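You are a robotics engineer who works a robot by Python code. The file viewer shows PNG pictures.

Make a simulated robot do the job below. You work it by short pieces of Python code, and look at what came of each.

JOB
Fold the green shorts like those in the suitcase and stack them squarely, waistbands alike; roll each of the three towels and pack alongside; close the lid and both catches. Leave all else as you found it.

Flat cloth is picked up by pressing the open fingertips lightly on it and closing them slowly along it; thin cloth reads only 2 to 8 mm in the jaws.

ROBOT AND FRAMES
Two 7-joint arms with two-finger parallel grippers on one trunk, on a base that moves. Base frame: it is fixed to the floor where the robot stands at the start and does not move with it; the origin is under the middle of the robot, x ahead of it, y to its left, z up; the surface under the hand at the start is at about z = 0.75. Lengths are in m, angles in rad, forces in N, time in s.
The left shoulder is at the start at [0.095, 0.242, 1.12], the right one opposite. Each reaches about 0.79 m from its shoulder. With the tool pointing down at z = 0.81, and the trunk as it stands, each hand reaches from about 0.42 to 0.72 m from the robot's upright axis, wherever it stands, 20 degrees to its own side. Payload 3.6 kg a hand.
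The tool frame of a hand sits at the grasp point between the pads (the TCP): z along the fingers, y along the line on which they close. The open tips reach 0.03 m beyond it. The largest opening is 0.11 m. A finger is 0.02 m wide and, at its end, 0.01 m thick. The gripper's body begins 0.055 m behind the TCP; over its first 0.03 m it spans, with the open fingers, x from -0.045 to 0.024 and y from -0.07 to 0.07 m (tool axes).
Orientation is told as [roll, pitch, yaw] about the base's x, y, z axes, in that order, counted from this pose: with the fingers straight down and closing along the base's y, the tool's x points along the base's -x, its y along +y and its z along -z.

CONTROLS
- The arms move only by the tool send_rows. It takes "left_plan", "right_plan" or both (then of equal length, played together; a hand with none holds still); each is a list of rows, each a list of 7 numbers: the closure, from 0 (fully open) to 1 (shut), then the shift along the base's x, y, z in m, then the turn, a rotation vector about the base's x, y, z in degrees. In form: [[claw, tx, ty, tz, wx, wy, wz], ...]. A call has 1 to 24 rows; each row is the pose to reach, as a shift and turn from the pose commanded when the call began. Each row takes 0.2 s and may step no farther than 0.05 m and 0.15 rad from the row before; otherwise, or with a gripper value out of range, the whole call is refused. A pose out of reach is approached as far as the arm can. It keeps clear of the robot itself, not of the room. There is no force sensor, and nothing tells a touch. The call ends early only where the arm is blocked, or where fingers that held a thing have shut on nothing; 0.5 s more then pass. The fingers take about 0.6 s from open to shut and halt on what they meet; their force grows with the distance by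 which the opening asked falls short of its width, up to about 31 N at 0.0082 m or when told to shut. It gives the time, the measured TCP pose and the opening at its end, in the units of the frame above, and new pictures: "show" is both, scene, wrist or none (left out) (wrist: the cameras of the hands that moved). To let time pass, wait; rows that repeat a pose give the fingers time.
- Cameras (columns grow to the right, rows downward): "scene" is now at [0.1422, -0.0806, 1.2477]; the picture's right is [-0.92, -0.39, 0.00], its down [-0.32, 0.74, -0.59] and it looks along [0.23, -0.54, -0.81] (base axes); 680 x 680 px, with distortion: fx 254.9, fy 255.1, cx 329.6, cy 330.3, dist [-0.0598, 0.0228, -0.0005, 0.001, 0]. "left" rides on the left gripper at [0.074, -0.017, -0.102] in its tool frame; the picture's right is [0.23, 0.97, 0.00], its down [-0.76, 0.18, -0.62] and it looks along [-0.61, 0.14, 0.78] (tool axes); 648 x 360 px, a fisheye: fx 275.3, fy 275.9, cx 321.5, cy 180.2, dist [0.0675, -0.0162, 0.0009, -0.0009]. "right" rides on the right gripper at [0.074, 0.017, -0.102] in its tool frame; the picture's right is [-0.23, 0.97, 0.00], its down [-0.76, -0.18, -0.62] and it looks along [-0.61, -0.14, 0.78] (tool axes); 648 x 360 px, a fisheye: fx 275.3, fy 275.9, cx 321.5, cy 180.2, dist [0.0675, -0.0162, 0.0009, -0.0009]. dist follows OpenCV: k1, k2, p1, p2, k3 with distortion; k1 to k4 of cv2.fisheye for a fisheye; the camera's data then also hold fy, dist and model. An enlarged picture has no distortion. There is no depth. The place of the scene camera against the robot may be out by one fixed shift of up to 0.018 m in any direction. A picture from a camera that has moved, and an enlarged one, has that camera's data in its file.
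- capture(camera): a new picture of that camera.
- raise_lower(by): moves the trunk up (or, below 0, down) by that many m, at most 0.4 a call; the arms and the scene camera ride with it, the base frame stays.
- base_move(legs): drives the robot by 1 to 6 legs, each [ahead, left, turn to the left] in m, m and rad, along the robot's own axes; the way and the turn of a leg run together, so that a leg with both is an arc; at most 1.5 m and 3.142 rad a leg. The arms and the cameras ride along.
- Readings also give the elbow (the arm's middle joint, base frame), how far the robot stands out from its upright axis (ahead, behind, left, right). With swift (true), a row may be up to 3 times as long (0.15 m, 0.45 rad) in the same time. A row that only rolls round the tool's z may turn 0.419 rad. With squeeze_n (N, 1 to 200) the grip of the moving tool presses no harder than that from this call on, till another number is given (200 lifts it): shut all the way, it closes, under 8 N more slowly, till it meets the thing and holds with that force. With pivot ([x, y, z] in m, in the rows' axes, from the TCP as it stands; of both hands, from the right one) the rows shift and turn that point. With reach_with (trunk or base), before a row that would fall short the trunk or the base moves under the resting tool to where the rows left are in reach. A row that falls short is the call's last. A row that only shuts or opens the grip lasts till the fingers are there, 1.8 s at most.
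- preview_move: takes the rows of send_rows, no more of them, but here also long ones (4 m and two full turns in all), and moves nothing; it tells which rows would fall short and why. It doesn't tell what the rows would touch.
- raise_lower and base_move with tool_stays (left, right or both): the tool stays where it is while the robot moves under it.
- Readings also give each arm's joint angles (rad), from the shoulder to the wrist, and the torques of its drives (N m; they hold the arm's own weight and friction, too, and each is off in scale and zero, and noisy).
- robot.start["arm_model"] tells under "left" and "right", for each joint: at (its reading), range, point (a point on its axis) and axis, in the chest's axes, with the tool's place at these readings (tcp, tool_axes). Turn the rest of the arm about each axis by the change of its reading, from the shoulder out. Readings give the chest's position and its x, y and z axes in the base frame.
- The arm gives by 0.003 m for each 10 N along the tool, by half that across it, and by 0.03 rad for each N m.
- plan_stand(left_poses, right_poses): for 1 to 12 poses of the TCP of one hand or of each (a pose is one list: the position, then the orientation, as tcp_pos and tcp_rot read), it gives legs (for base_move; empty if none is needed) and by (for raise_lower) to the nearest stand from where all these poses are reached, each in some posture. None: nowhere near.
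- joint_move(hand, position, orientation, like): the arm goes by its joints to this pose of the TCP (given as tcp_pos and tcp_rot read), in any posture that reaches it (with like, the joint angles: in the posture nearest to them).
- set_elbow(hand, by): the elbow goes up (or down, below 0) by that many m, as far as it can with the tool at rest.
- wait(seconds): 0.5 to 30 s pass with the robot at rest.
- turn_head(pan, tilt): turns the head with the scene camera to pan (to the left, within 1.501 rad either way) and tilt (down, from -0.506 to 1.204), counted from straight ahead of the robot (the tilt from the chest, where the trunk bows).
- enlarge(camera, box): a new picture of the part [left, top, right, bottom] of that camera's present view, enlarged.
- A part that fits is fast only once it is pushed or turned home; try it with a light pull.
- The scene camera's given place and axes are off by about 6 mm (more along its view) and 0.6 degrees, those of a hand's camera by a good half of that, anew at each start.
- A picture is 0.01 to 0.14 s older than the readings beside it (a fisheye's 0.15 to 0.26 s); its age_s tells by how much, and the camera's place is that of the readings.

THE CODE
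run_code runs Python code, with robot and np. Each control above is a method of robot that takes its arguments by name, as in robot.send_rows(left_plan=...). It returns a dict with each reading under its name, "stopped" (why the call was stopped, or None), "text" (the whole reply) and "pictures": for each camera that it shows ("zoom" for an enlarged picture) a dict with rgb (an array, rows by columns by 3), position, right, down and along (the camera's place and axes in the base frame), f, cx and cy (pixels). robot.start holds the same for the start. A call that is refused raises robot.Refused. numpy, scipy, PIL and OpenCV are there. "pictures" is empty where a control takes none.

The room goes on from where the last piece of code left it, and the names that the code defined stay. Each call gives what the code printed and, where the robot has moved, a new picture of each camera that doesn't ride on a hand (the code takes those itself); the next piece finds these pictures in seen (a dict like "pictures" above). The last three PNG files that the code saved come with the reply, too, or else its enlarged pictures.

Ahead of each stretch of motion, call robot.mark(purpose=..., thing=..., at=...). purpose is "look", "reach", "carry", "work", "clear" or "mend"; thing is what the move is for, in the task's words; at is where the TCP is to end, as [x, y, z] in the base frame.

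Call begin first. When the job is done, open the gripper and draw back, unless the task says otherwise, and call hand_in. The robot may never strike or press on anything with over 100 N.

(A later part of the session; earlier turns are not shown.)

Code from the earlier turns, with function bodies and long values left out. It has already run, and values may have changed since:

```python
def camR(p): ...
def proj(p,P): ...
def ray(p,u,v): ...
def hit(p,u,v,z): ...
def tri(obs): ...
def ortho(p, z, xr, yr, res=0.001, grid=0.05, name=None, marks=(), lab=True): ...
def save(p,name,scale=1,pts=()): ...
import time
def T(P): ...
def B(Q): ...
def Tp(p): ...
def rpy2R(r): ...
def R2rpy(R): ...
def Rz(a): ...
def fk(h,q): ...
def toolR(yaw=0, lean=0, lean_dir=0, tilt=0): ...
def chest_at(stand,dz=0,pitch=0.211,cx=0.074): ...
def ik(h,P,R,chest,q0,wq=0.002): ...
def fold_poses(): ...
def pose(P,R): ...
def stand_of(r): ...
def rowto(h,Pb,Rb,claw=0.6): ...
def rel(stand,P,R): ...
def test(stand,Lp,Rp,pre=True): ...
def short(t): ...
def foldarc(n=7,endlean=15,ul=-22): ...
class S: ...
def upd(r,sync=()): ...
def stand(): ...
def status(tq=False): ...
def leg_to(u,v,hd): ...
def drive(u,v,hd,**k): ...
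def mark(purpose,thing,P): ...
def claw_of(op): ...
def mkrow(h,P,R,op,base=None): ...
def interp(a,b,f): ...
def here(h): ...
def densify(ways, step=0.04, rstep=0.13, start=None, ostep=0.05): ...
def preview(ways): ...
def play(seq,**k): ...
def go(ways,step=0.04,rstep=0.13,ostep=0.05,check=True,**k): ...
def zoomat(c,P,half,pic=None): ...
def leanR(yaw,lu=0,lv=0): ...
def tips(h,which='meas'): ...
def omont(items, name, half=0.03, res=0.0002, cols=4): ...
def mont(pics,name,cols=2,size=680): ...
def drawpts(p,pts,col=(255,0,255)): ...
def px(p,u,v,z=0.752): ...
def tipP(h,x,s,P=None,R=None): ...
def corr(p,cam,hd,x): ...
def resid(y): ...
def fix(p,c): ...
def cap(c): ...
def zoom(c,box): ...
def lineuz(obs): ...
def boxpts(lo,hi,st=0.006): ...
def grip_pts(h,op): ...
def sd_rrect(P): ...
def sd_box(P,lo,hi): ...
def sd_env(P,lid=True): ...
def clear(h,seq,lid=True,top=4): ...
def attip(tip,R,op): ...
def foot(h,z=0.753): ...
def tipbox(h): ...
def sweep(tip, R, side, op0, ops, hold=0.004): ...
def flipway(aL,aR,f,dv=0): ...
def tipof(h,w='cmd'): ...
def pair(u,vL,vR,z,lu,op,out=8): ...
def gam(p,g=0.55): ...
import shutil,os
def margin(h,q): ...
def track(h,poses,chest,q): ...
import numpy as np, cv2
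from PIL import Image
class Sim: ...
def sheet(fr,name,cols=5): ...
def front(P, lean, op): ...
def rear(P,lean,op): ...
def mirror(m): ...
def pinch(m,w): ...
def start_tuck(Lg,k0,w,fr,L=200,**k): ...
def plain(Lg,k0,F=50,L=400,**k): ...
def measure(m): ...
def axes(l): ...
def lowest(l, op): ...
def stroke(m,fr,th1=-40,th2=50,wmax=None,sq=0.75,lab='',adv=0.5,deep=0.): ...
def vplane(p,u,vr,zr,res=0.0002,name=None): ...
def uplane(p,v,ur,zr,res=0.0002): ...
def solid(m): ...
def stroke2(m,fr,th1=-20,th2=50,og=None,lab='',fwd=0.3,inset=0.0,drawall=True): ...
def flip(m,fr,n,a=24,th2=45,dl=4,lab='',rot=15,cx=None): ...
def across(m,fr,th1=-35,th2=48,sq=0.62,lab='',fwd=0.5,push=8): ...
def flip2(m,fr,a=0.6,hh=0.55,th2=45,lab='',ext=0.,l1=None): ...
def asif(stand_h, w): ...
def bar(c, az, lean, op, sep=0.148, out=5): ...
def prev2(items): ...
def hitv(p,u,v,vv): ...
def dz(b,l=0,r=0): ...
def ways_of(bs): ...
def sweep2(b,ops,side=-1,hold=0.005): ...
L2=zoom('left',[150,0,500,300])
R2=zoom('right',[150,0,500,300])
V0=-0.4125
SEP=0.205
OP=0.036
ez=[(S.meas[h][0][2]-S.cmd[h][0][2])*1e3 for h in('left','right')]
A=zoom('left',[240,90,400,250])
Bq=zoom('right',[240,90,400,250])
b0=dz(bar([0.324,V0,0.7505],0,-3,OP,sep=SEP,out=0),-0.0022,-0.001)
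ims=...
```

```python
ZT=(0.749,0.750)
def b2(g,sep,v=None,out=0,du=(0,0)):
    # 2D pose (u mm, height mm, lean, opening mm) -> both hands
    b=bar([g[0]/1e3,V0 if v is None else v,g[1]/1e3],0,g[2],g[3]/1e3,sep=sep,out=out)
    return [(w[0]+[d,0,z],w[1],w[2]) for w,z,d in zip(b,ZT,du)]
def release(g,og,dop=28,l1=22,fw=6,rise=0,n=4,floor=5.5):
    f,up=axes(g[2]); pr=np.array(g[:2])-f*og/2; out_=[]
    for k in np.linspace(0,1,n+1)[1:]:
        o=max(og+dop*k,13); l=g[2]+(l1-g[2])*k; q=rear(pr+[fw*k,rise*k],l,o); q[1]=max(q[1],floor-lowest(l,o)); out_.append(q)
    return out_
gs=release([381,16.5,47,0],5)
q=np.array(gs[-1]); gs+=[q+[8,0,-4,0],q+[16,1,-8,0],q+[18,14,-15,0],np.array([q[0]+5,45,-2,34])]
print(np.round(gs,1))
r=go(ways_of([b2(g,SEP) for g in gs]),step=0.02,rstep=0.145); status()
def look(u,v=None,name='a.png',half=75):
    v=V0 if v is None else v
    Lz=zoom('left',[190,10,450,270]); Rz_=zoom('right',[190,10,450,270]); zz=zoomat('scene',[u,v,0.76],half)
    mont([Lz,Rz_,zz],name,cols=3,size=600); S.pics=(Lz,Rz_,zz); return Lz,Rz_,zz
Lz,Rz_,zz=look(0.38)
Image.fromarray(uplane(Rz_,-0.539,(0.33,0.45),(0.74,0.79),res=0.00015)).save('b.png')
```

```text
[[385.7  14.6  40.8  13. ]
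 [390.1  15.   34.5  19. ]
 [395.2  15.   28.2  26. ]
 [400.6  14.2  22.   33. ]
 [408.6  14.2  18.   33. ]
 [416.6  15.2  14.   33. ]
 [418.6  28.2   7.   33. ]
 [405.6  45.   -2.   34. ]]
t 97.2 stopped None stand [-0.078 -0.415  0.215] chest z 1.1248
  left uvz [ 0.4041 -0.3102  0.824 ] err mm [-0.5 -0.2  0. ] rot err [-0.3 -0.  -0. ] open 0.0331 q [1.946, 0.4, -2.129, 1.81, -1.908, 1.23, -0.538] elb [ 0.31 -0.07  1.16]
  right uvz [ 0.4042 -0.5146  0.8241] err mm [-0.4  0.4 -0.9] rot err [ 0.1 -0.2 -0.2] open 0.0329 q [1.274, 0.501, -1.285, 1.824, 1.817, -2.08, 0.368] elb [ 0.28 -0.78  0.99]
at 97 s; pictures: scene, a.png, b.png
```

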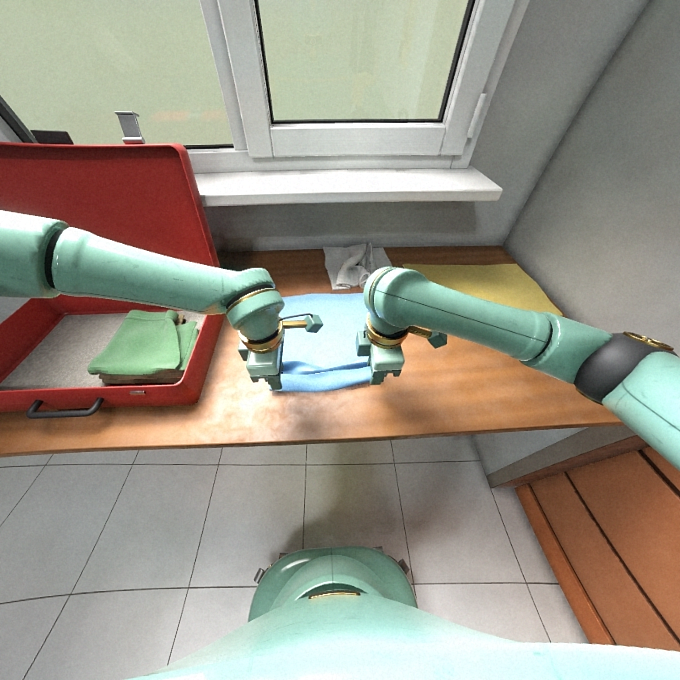

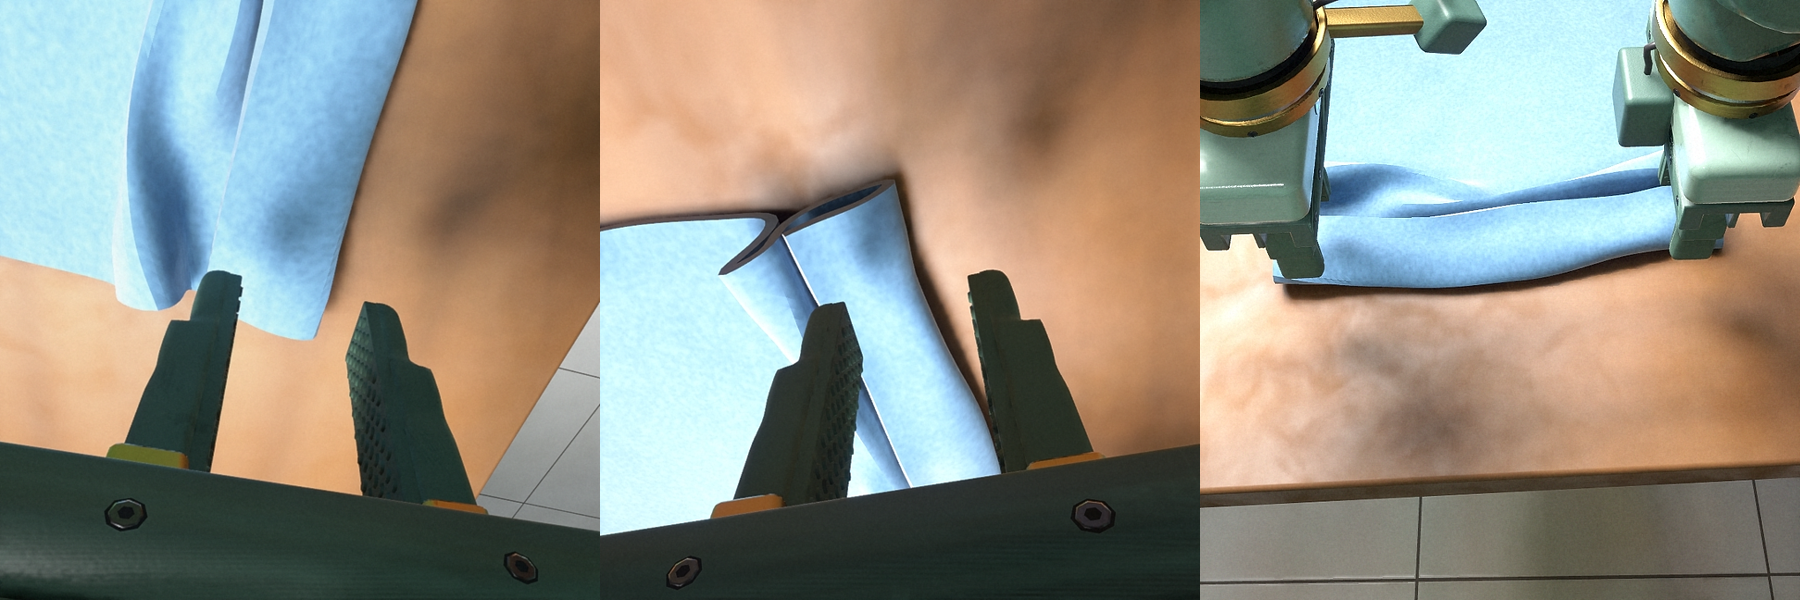

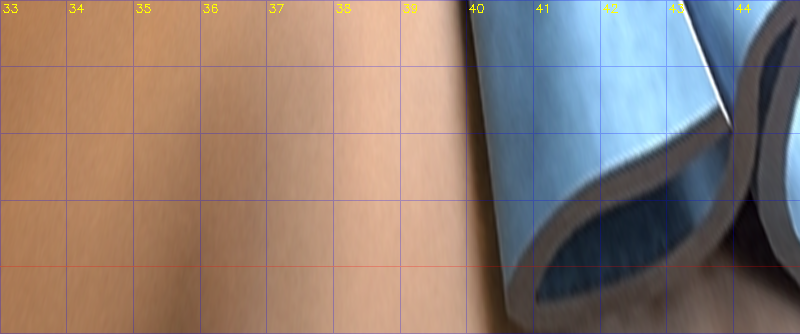

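```python
def top2(Lz,Rz_,zz,z,ur,name='b.png',res=0.0004):
    ims=[]
    for p,vr in((Lz,(-0.42,-0.26)),(zz,(-0.56,-0.26)),(Rz_,(-0.57,-0.42))):
        ortho(p,z,ur,(vr[0]+V0+0.4125,vr[1]+V0+0.4125),res=res,grid=0.02,name='tmp.jpg'); ims.append(np.array(Image.open('tmp.jpg'))[:int((ur[1]-ur[0])/res)-1])
    Image.fromarray(np.hstack(ims)).save(name)
top2(Lz,Rz_,zz,0.757,(0.35,0.52))
print(hit(Rz_,293*1.08,180*1.08,0.754))
Image.fromarray(uplane(Rz_,-0.545,(0.38,0.50),(0.74,0.81),res=0.00015)).save('a.png')
```

```text
[ 0.4051 -0.5419  0.754 ]
at 97 s; pictures: b.png, a.png
```

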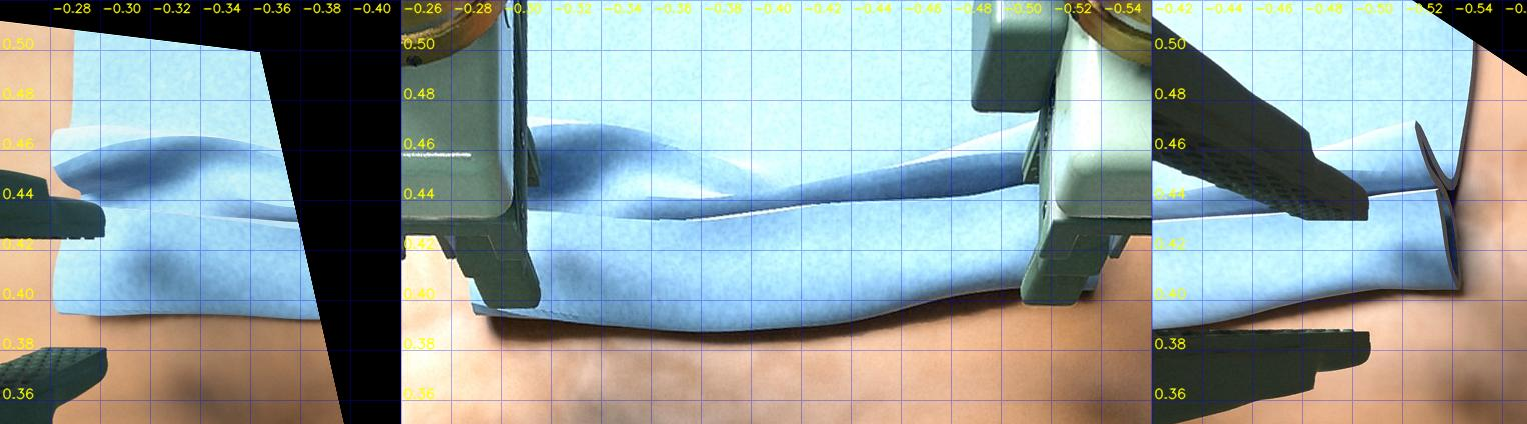

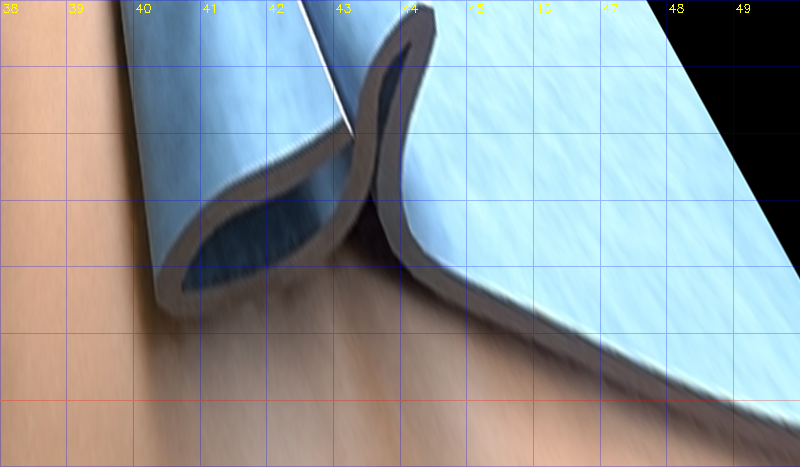

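```python
def lowest(l,op): return -(op/2+10)*abs(np.sin(np.radians(l)))
def gripseq(xr,a,h,gap=5,rot=12,zr=1.0,n=5,hold=7):
    P=np.array([xr+a,h]); l1=-np.degrees(np.arctan2(max(h+1.5-zr,0.5),a+gap+10)); o1=(a+gap)/np.cos(np.radians(l1))
    g0=np.array(front(P,l1,o1)); gs=[]
    for k in np.linspace(0,1,n+1)[1:]:
        o=o1+(hold-o1)*k; q=front(P+[0,1.0*k],l1+rot*k**2,o); q[3]=o if (o>=12.5 and k<1) else 0; gs.append(q)
    return g0,gs+[gs[-1]]
SEP=0.19; du=(-0.005,0.005)
g0,gs=gripseq(399,23,4.0); print(np.round(g0,1),np.round(gs,1))
mark('mend','blue towel',b2(g0,SEP)[1][0])
r=go(ways_of([b2(g0+[0,22,0,0],SEP,du=du),b2(g0+[0,6,0,0],SEP,du=du),b2(g0,SEP,du=du)]),step=[0.02,0.015,0.006]); status()
ims=[zoom('left',[220,50,420,250]),zoom('right',[220,50,420,250])]
r=play(ways_of([b2(g,SEP,du=du) for g in gs])); status()
ims+=[zoom('left',[220,50,420,250]),zoom('right',[220,50,420,250])]
mont(ims,'a.png',size=500)
```

```text
[408.    2.3  -6.8  28.2] [[410.1   2.9  -6.3  24. ]
 [412.2   3.6  -4.8  19.7]
 [414.3   4.3  -2.4  15.5]
 [416.4   4.9   0.9   0. ]
 [418.5   5.3   5.2   0. ]
 [418.5   5.3   5.2   0. ]]
t 98.6 stopped None stand [-0.078 -0.415  0.215] chest z 1.1256
  left uvz [ 0.3993 -0.3179  0.7828] err mm [-0.1 -0.4  1.7] rot err [0.1 0.2 0.1] open 0.0283 q [1.864, 0.354, -2.175, 1.812, -2.087, 1.157, -0.361] elb [ 0.32 -0.08  1.13]
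  right uvz [ 0.4096 -0.5068  0.7839] err mm [0.1 0.7 1.8] rot err [-0.2 -0.1 -0.1] open 0.0283 q [1.157, 0.466, -1.272, 1.787, 1.578, -2.0, 0.297] elb [ 0.26 -0.77  0.96]
t 100.0 stopped None stand [-0.078 -0.415  0.215] chest z 1.1254
  left uvz [ 0.4157 -0.3185  0.7862] err mm [-0.6 -1.   2. ] rot err [-0. -0. -0.] open 0.0041 q [1.829, 0.321, -2.121, 1.585, -1.775, 1.257, -0.737] elb [ 0.32 -0.09  1.12]
  right uvz [ 0.425  -0.507   0.7874] err mm [-1.3  0.5  2.2] rot err [ 0.4 -0.3  0.1] open 0.0065 q [1.227, 0.4, -1.255, 1.559, 1.836, -2.058, 0.192] elb [ 0.28 -0.75  0.97]
at 100 s; pictures: scene, a.png
```

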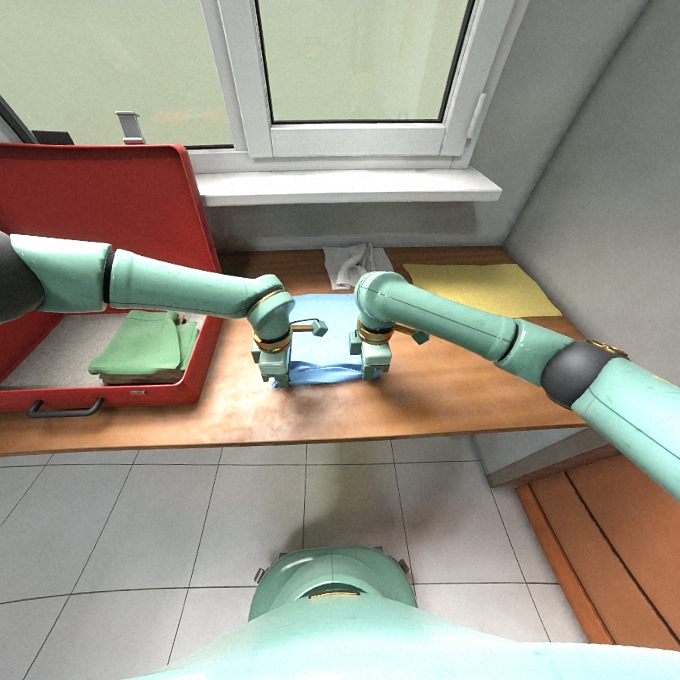

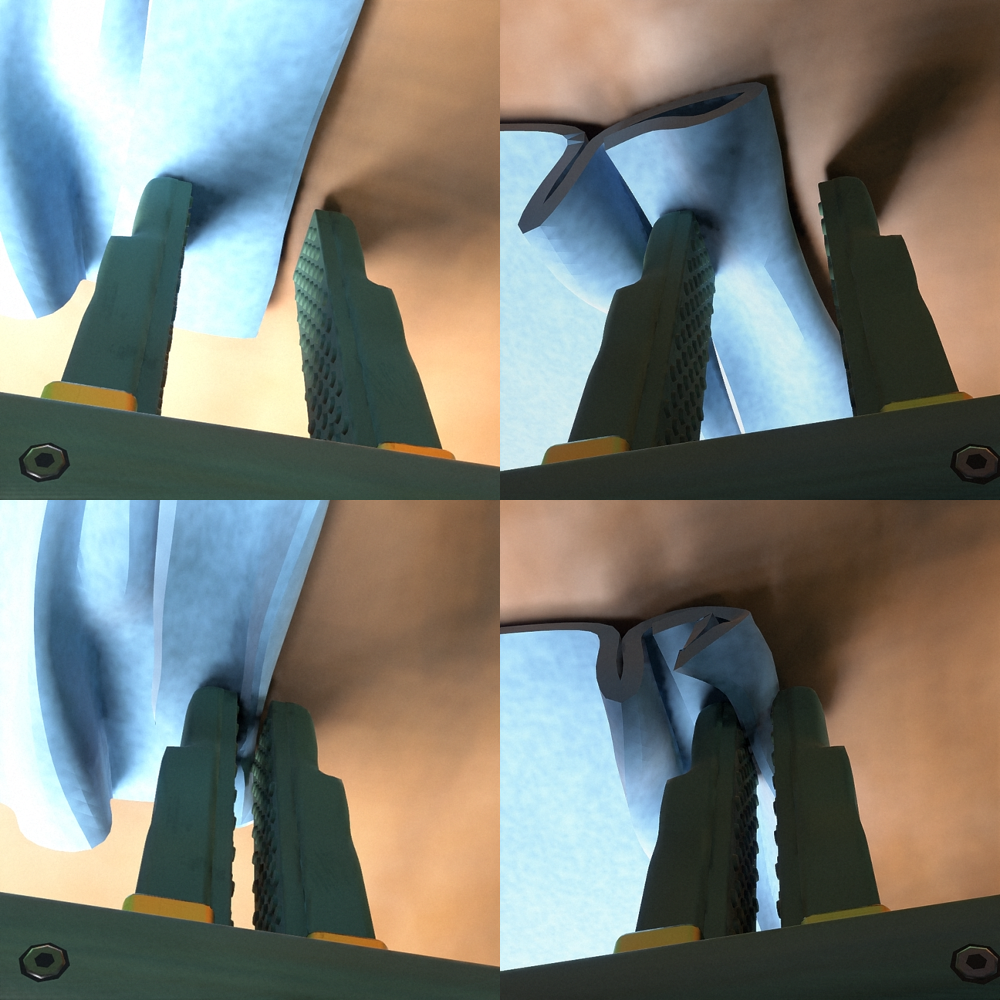

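```python
r=go(ways_of([b2([416,11,5,0],SEP,du=du),b2([385,12,3,0],SEP,du=(-0.002,0.002)),b2([348,12,3,0],SEP)]),step=[0.008,0.016,0.016]); status()
Lz,Rz_,zz=look(0.37)
```

```text
t 101.7 stopped None stand [-0.078 -0.415  0.215] chest z 1.1257
  left uvz [ 0.3488 -0.3177  0.7914] err mm [-0.7 -0.2  0.4] rot err [-0.2  0.2 -0.1] open 0.0041 q [1.88, 0.379, -2.162, 1.901, -1.93, 1.196, -0.417] elb [ 0.32 -0.08  1.14]
  right uvz [ 0.3493 -0.5073  0.7911] err mm [-0.2  0.2 -0.9] rot err [ 0.2  0.1 -0. ] open 0.0063 q [1.197, 0.513, -1.346, 1.911, 1.813, -2.053, 0.445] elb [ 0.26 -0.78  0.97]
at 102 s; pictures: scene, a.png
```

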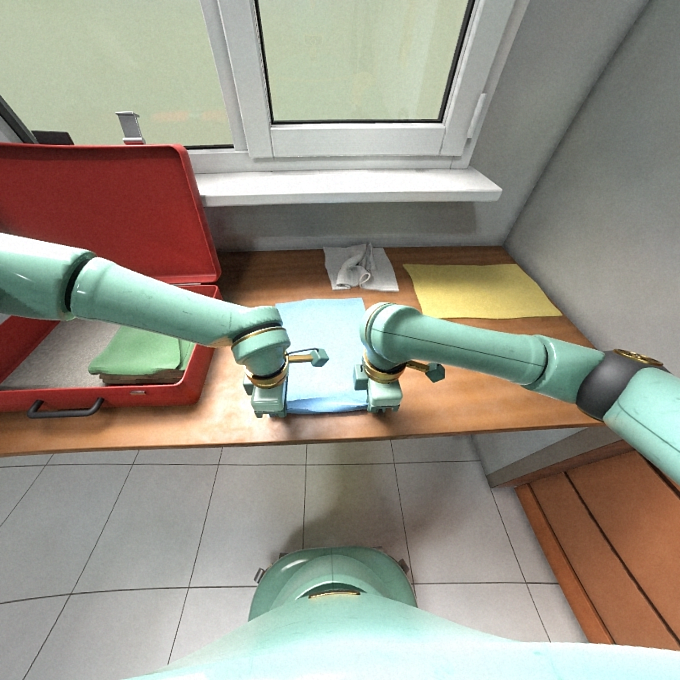

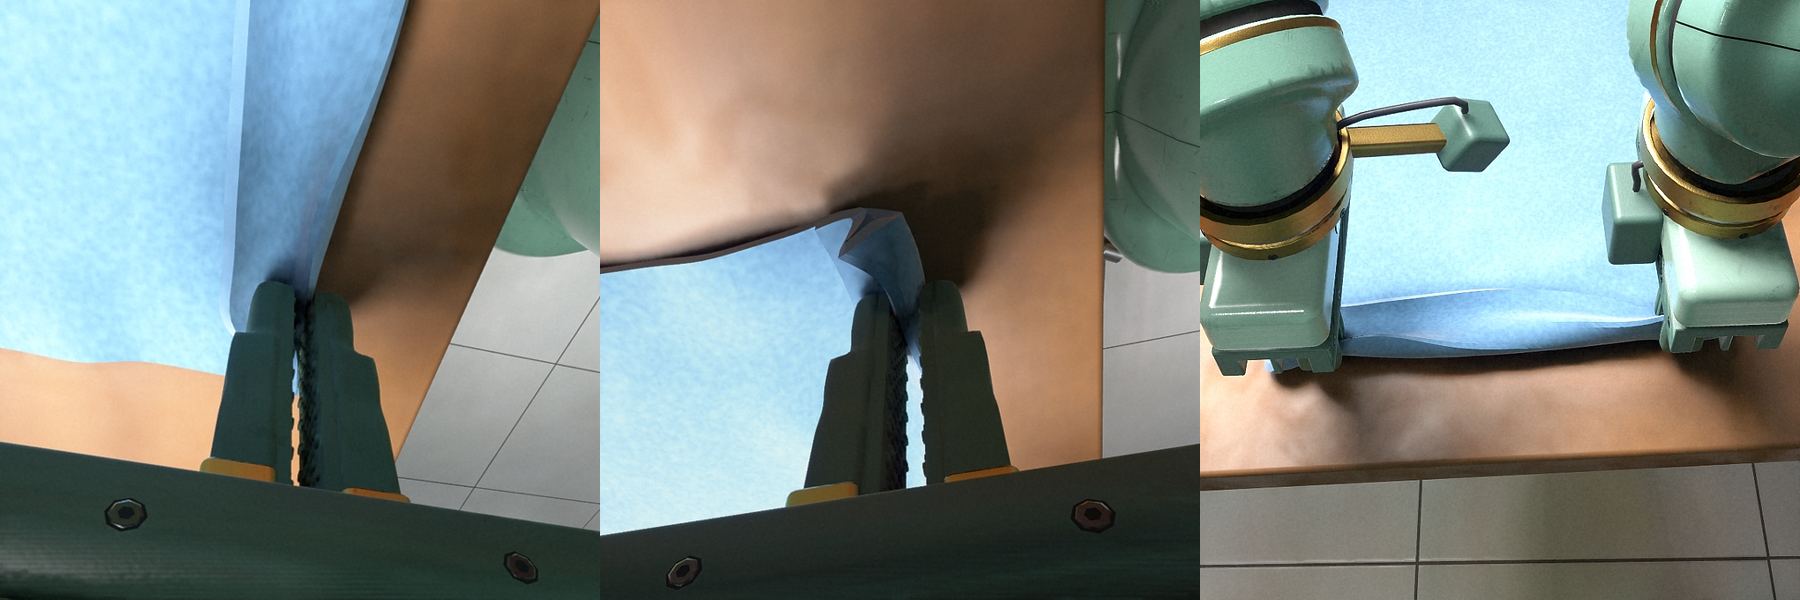

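```python
def arc(t0,l0,t1,th2,bulge,n=7):
    t0=np.array(t0,float); t1=np.array(t1,float); gs=[]
    for k in np.linspace(0,1,n+1)[1:]:
        an=np.pi*k; gs.append(np.array([t0[0]+(t1[0]-t0[0])*(1-np.cos(an))/2,t0[1]+(t1[1]-t0[1])*k+bulge*np.sin(an),l0+(th2-l0)*min(1,k*1.1),0]))
    return gs
mark('work','blue towel',b2([386,19,45,0],SEP)[1][0])
gs=arc((348,12),3,(387,19),45,12)
r=go(ways_of([b2(g,SEP) for g in gs]),step=0.02,rstep=0.145); status()
Lz,Rz_,zz=look(0.37)
```

```text
t 104.0 stopped None stand [-0.078 -0.415  0.215] chest z 1.125
  left uvz [ 0.4084 -0.3181  0.7899] err mm [ 0.2 -0.6  0.7] rot err [-0.3 -0.2 -0.1] open 0.004 q [1.658, 0.03, -2.236, 0.78, -1.384, 2.059, -1.709] elb [ 0.33 -0.18  1.07]
  right uvz [ 0.4082 -0.5071  0.7899] err mm [-0.   0.4 -0.3] rot err [ 0.2  0.  -0.1] open 0.0061 q [1.389, 0.131, -1.489, 0.801, 2.761, -2.501, 0.14] elb [ 0.31 -0.66  1.  ]
at 104 s; pictures: scene, a.png
```

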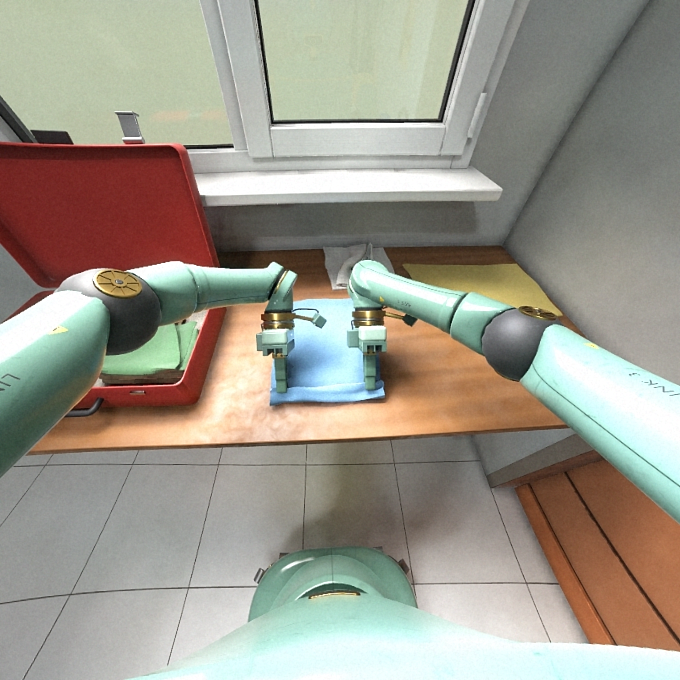

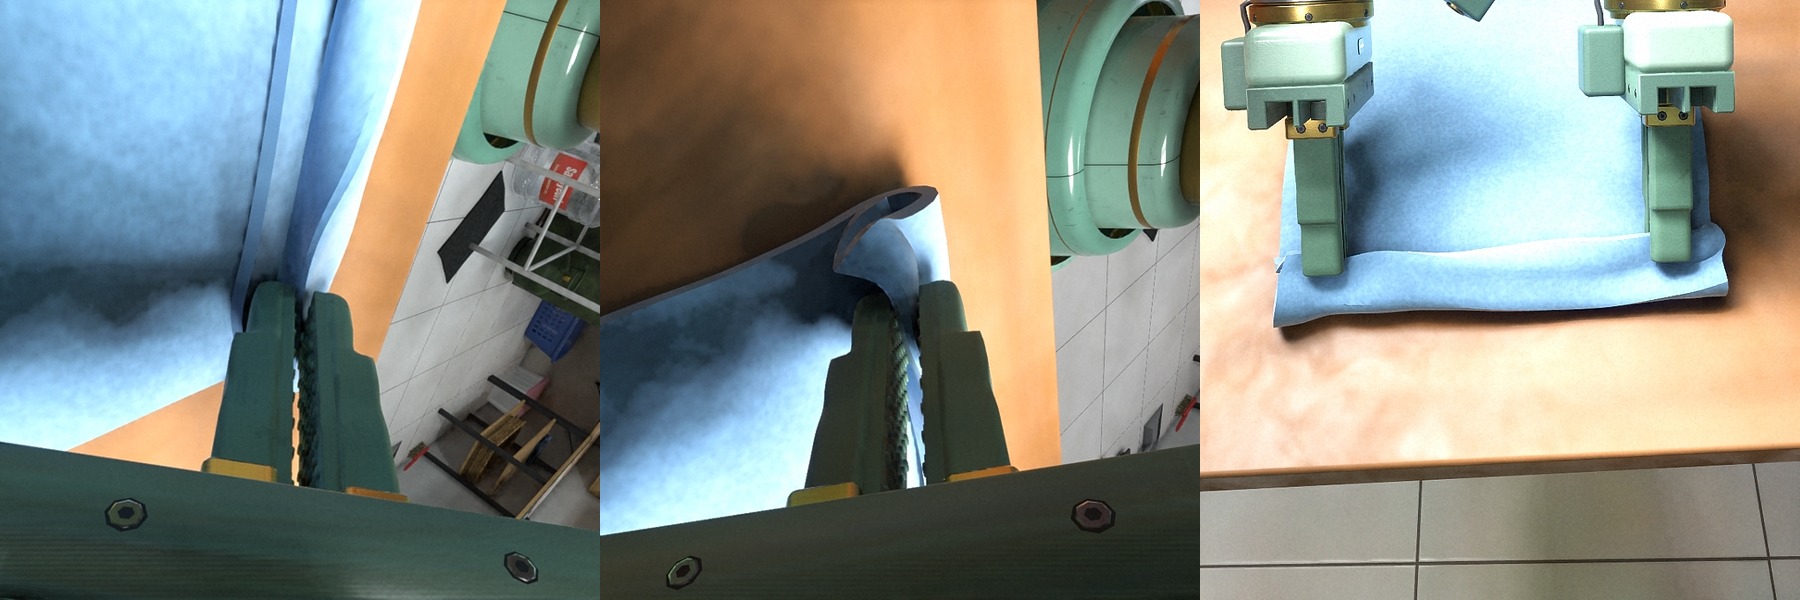

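```python
a=zoom('left',[250,80,360,190]); b=zoom('right',[260,70,370,180]); c=zoomat('scene',[0.375,-0.30,0.765],25); d=zoom('left',[0,0,648,360])
mont([a,gam(b,0.7),c,d],'a.png')
```

```text
at 104 s; pictures: a.png
```

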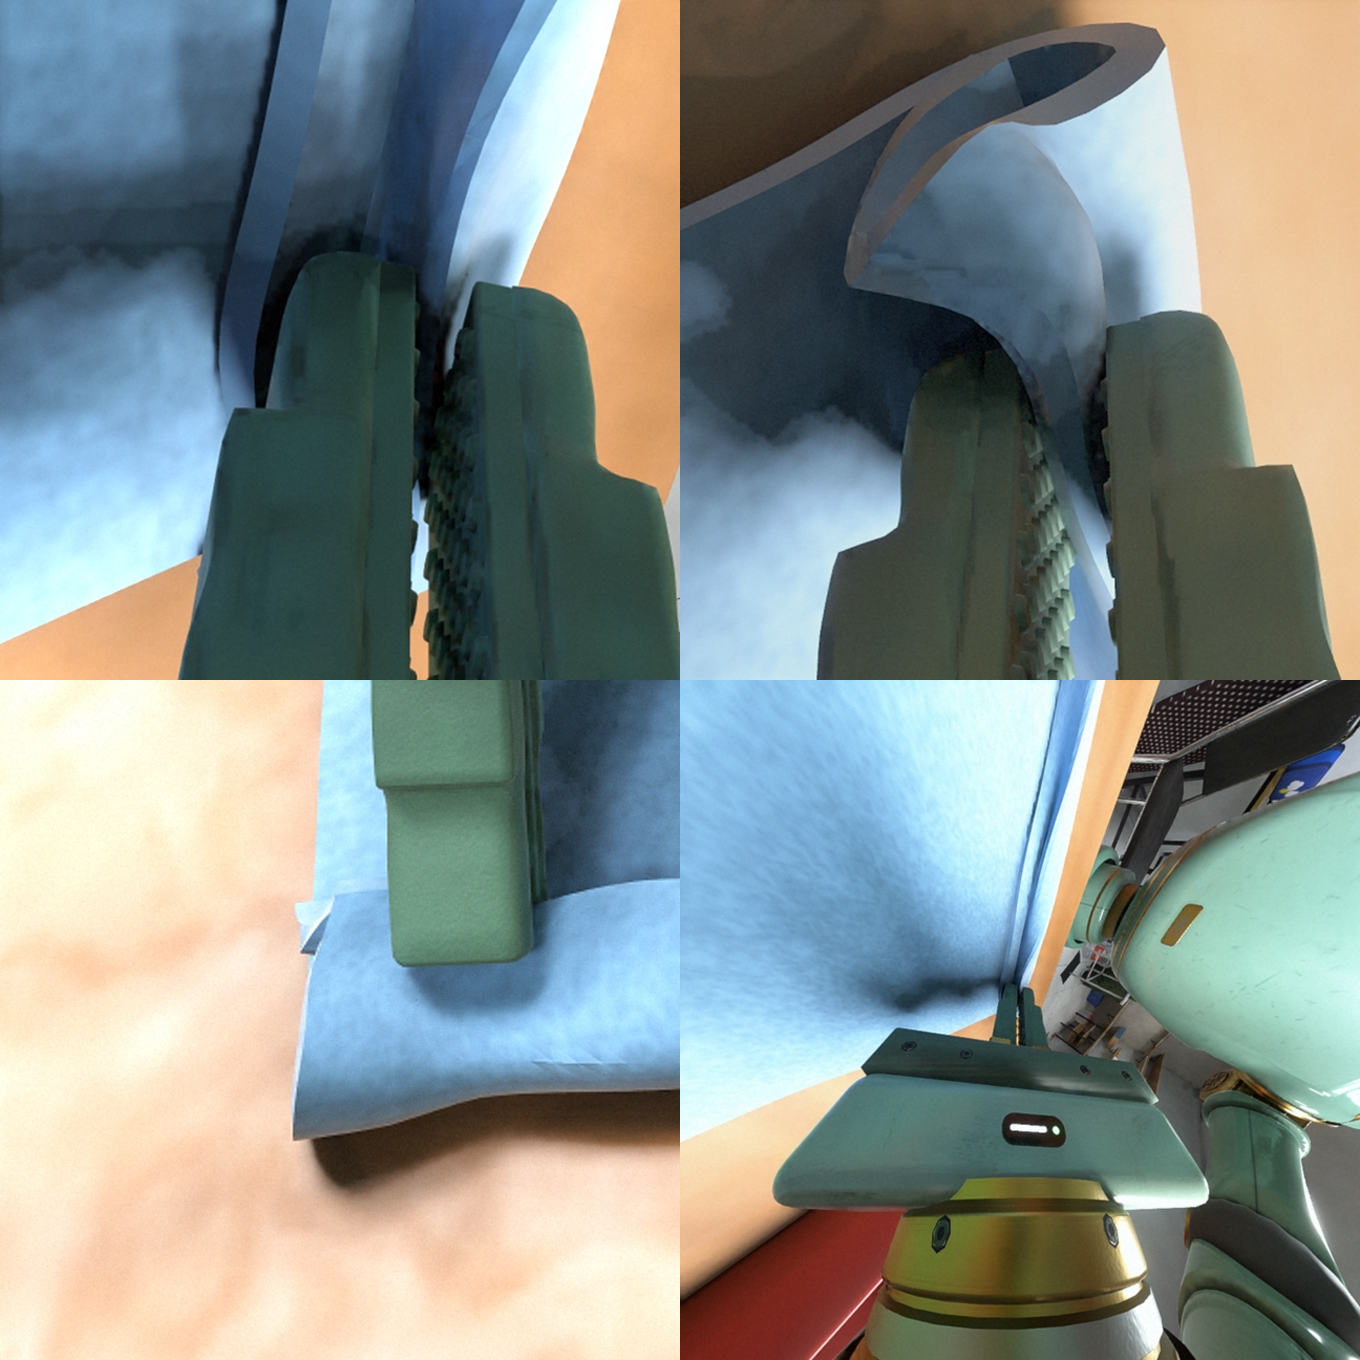

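```python
mark('mend','blue towel',b2([390,19,45,0],SEP)[1][0])
r=go(ways_of([b2([378,42,45,0],SEP)]),step=0.013); status()
Lz,Rz_,zz=look(0.37)
```

```text
t 104.8 stopped None stand [-0.078 -0.415  0.215] chest z 1.1249
  left uvz [ 0.3996 -0.3171  0.8122] err mm [ 0.4  0.4 -0. ] rot err [-0.3 -0.3 -0. ] open 0.004 q [1.724, 0.094, -2.201, 0.941, -1.37, 2.014, -1.607] elb [ 0.33 -0.16  1.09]
  right uvz [ 0.3993 -0.5069  0.8124] err mm [ 0.1  0.6 -0.8] rot err [ 0.1 -0.1 -0.1] open 0.0061 q [1.428, 0.197, -1.513, 0.955, 2.822, -2.482, 0.223] elb [ 0.31 -0.68  1.01]
at 105 s; pictures: scene, a.png
```

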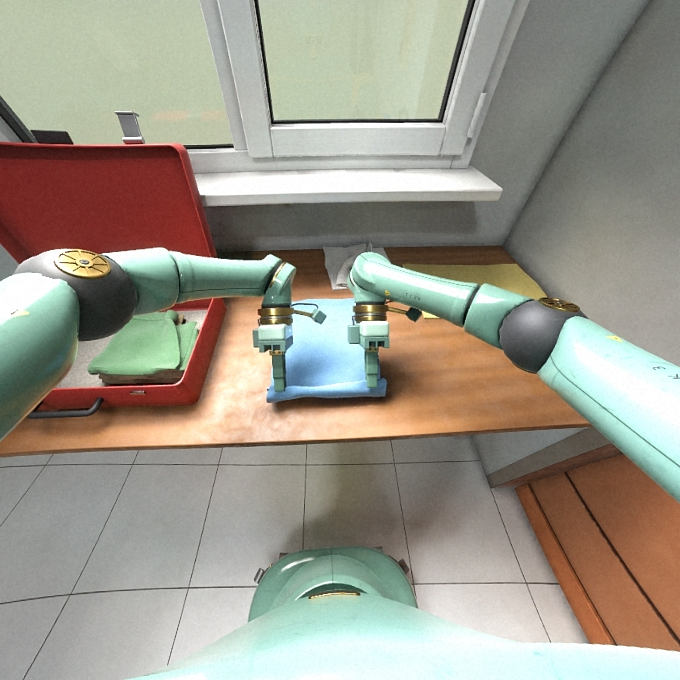

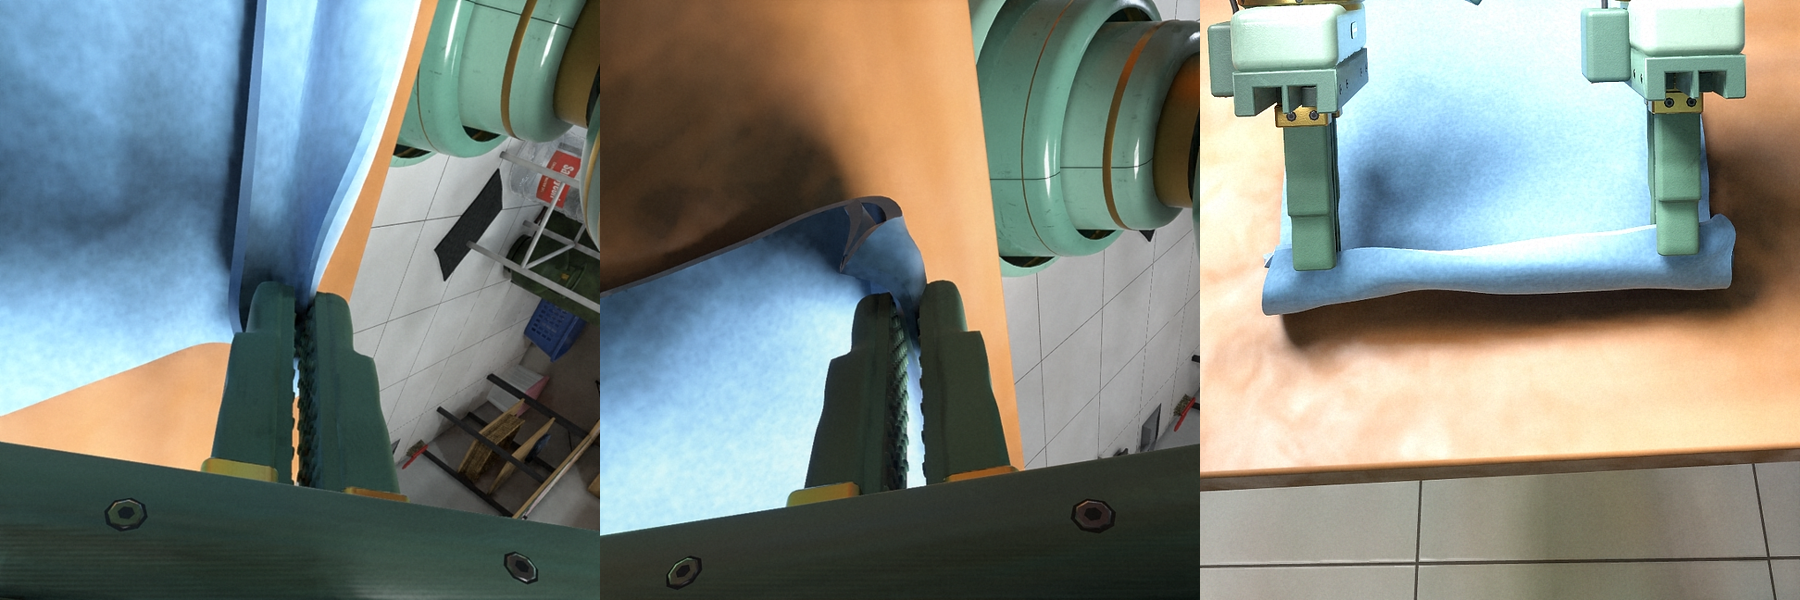

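```python
mark('work','blue towel',b2([402,19,45,0],SEP)[1][0])
r=go(ways_of([b2(g,SEP) for g in([378,33,45,0],[383,27,45,0],[392,23,45,0],[402,19,45,0])]),step=0.013); status()
Lz,Rz_,zz=look(0.38)
```

```text
t 106.2 stopped None stand [-0.078 -0.415  0.215] chest z 1.125
  left uvz [ 0.4235 -0.3183  0.7895] err mm [ 0.2 -0.8  0.3] rot err [-0.2 -0.4 -0.1] open 0.004 q [1.623, -0.042, -2.281, 0.595, -1.414, 2.169, -1.85] elb [ 0.32 -0.2   1.05]
  right uvz [ 0.4228 -0.5073  0.7904] err mm [-0.5  0.2  0.2] rot err [ 0.2  0.  -0.1] open 0.0063 q [1.407, 0.056, -1.494, 0.63, 2.777, -2.553, 0.082] elb [ 0.31 -0.64  1.01]
at 106 s; pictures: scene, a.png
```

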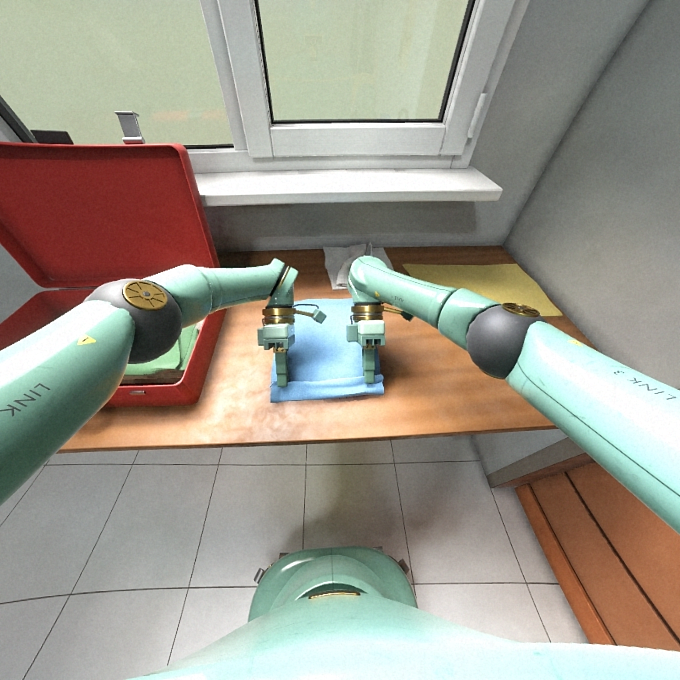

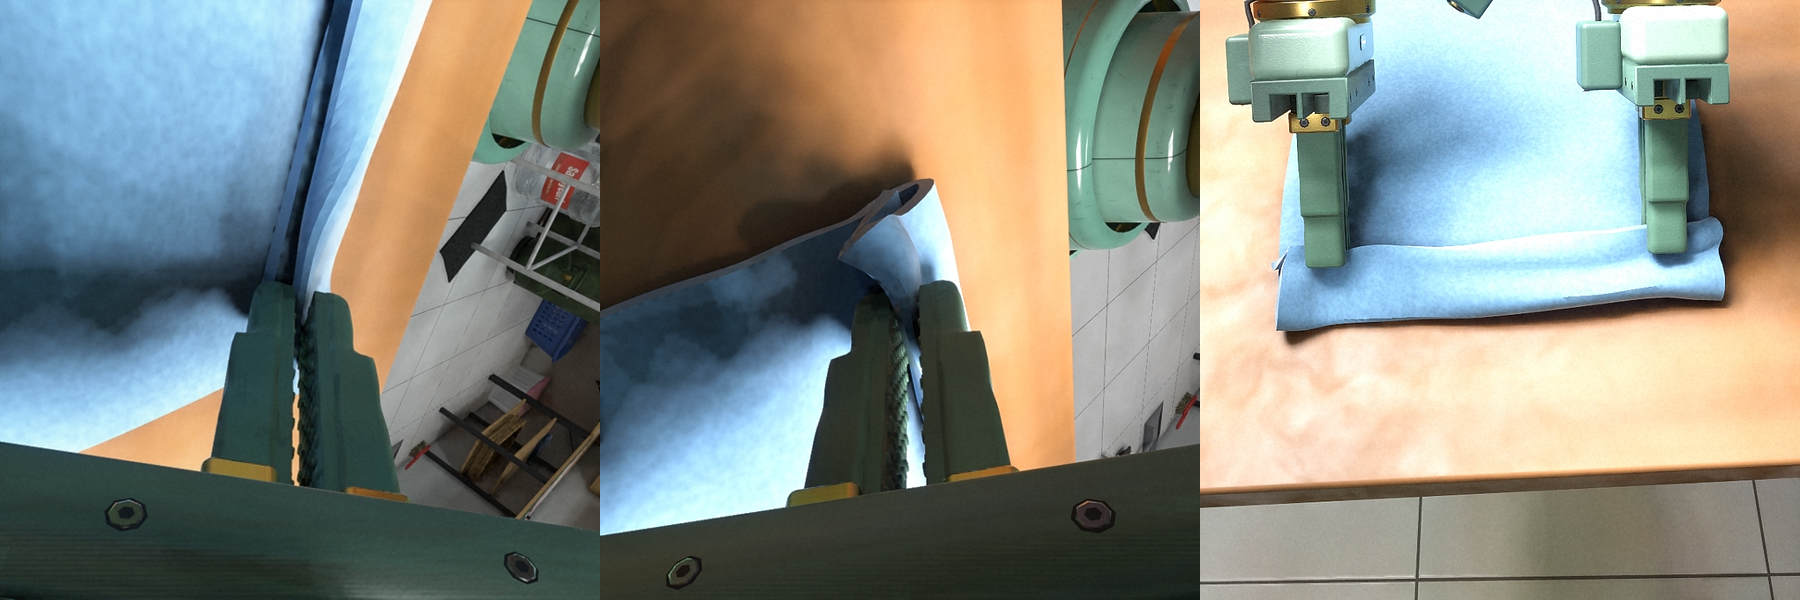

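```python
gs=release([402,19,45,0],5,dop=24,l1=18,fw=3,floor=8.5)
q=np.array(gs[-1]); gs+=[q+[2,14,-10,0],np.array([q[0]-10,48,-8,32])]
print(np.round(gs,1))
r=go(ways_of([b2(g,SEP) for g in gs]),step=0.02,rstep=0.145); status()
Lz,Rz_,zz=look(0.39); top2(Lz,Rz_,zz,0.76,(0.33,0.47))
```

```text
[[406.1  18.7  38.2  13. ]
 [409.   18.2  31.5  17. ]
 [412.9  17.5  24.8  23. ]
 [417.   16.3  18.   29. ]
 [419.   30.3   8.   29. ]
 [407.   48.   -8.   32. ]]
t 108.3 stopped None stand [-0.077 -0.415  0.215] chest z 1.1244
  left uvz [ 0.403  -0.3178  0.8265] err mm [ 0.1 -0.3 -0.2] rot err [-0.1  0.1 -0. ] open 0.032 q [1.955, 0.391, -2.128, 1.885, -2.059, 1.225, -0.387] elb [ 0.31 -0.07  1.16]
  right uvz [ 0.403  -0.5077  0.8268] err mm [ 0.1 -0.2 -0.9] rot err [ 0.1 -0.1 -0.2] open 0.032 q [1.312, 0.513, -1.354, 1.899, 1.707, -2.009, 0.414] elb [ 0.28 -0.78  1.  ]
at 108 s; pictures: scene, a.png, b.png
```

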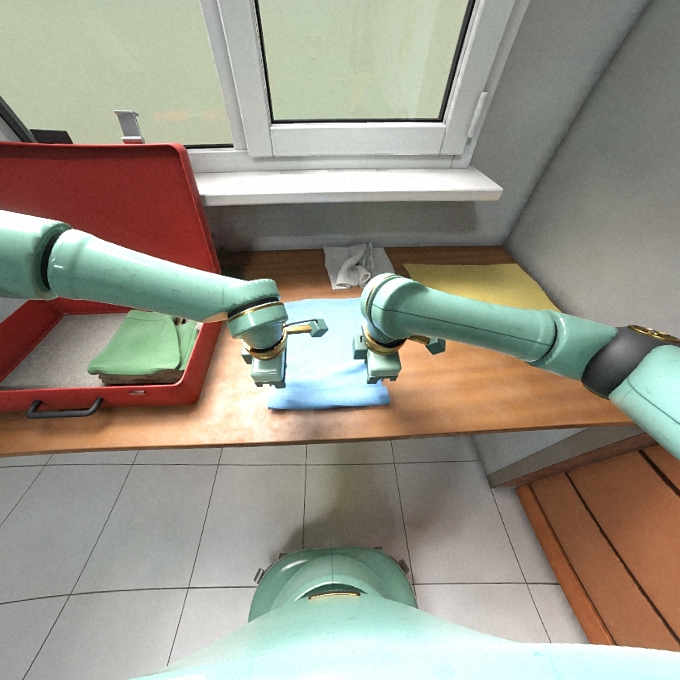

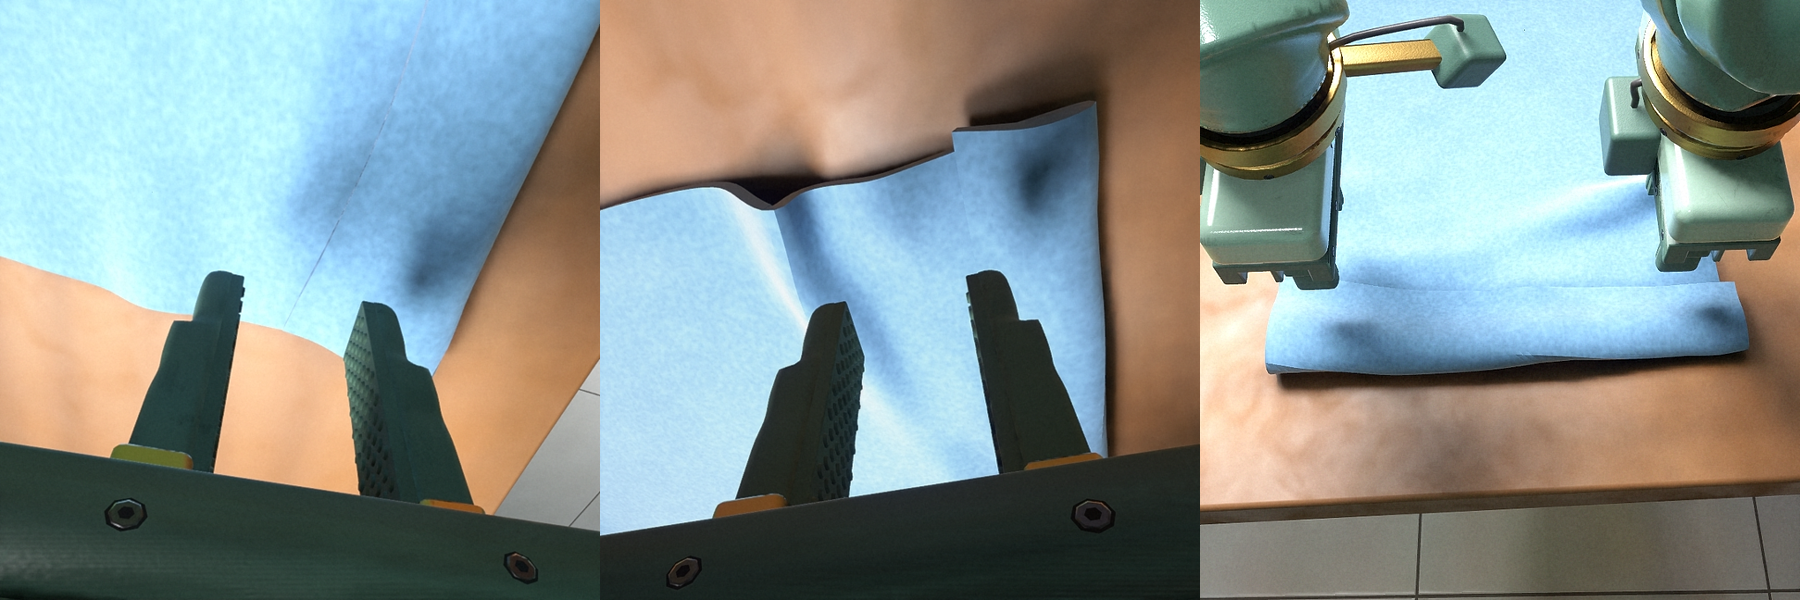

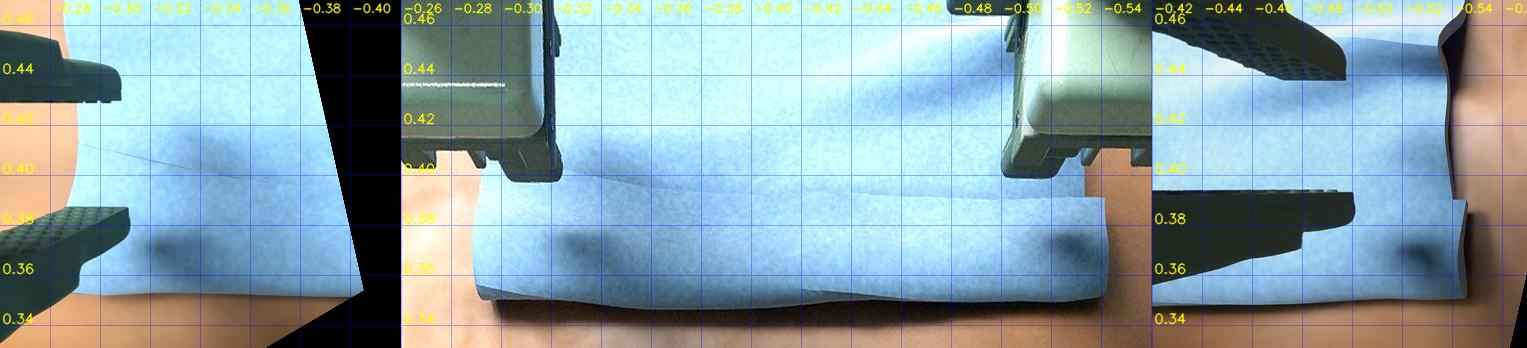

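```python
src=open('sim2d.py').read()
src=src.replace("def __init__(s,L=400,ds=5.,t=4.,Lg=16.,k0=0.0,mu_t=0.45,mu_c=0.7,mu_p=0.9,kc=150.):","def __init__(s,L=400,ds=4.33,t=4.,Lg=16.,k0=0.0,mu_t=0.45,mu_c=0.7,mu_p=0.9,kc=120.,soft=1.):")
src=src.replace("s.g=np.array([-200.,100,0,40])","hg=(np.arange(1,s.N-1)%3==0); s.kq=np.where(hg,s.kb/3*(1-soft),s.kb*30); s.kf=hg*s.kb/3*soft; s.k2=hg*s.k2/3; s.yl*=3; s.g=np.array([-200.,100,0,40])")
src=src.replace("s.ok=(i<j-1)|(i>j+2)","s.ok=(i<j-2)|(i>j+3)")
src=src.replace(".5*s.kb*(th**2).sum()+.5*s.k2*((th-s.th0)**2).sum()",".5*(s.kq*th**2).sum()+(s.kf*(1-np.cos(th))).sum()+.5*(s.k2*(th-s.th0)**2).sum()")
src=src.replace("s.kb*th+s.k2*(th-s.th0)","s.kq*th+s.kf*np.sin(th)+s.k2*(th-s.th0)").replace("np.full(n-2,s.kb+s.k2)","s.kq+s.kf*np.maximum(np.sinc(th/np.pi),0.1)+s.k2")
src=src.replace("class Sim:","class Sim3:").replace("np.where(y>0,4.,1.)","np.where(y>0,2.,1.)")
exec(src[:src.index('def sheet')])
def plain3(Lg,k0,nf=3,L=260,**k):
    m=Sim3(L=L,Lg=Lg,k0=k0,**k); n=nf*3; d=m.ds
    for i in range(m.N):
        if i<=n: j=n-i; m.x[i]=[j*d*(0.95 if j<=3 else 1)-(0.2*3 if j>3 else 0),2+min(j,3)*1.8]
        else: m.x[i]=[(i-n)*d,2]
    m.th0=m.ang(m.x)[2]*(k0>0); m.settle(40); return m
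def run(m,gs,fr=None,lab='',cx=-15,fmax=1200):
    for g in gs:
        g=np.array(g,float)
        if g[3]==0: g[3]=min(m.g[3],4.5)
        m.move(g,fmax=fmax)
    if fr is not None: fr.append(m.draw(cx,lab))
t0=time.time(); fr=[]
for Lg,k0,nf in((12,0.02,3),(16,0.02,3),(20,0.01,3),(16,0.02,4),(20,0.01,4),(25,0.01,4)):
    m=plain3(Lg,k0,nf); xr=m.x[:,0].min()-2
    g0,gs=gripseq(xr,23,5.0); m.g=g0+[0,25,0,0]; run(m,[g0],fr,'Lg%d'%Lg); run(m,gs,fr,'grip'); u0=gs[-1][0]
    run(m,arc((u0,12),3,(u0+39,19),45,12),fr,'over'); run(m,[[u0+30,42,45,0],[u0+30,33,45,0],[u0+35,27,45,0],[u0+44,23,45,0],[u0+54,19,45,0]],fr,'again')
    gs=release([u0+54,19,45,0],5,dop=24,l1=18,fw=3,floor=8.5); q=np.array(gs[-1]); run(m,gs,fr,'open'); run(m,[q+[2,14,-10,0],[q[0]-10,48,-8,32]]); m.settle(30); fr.append(m.draw(-15,'rest'))
sheet(fr,'a.png',6); print(time.time()-t0)
```

```text
29.458247423171997
at 108 s; pictures: a.png
```

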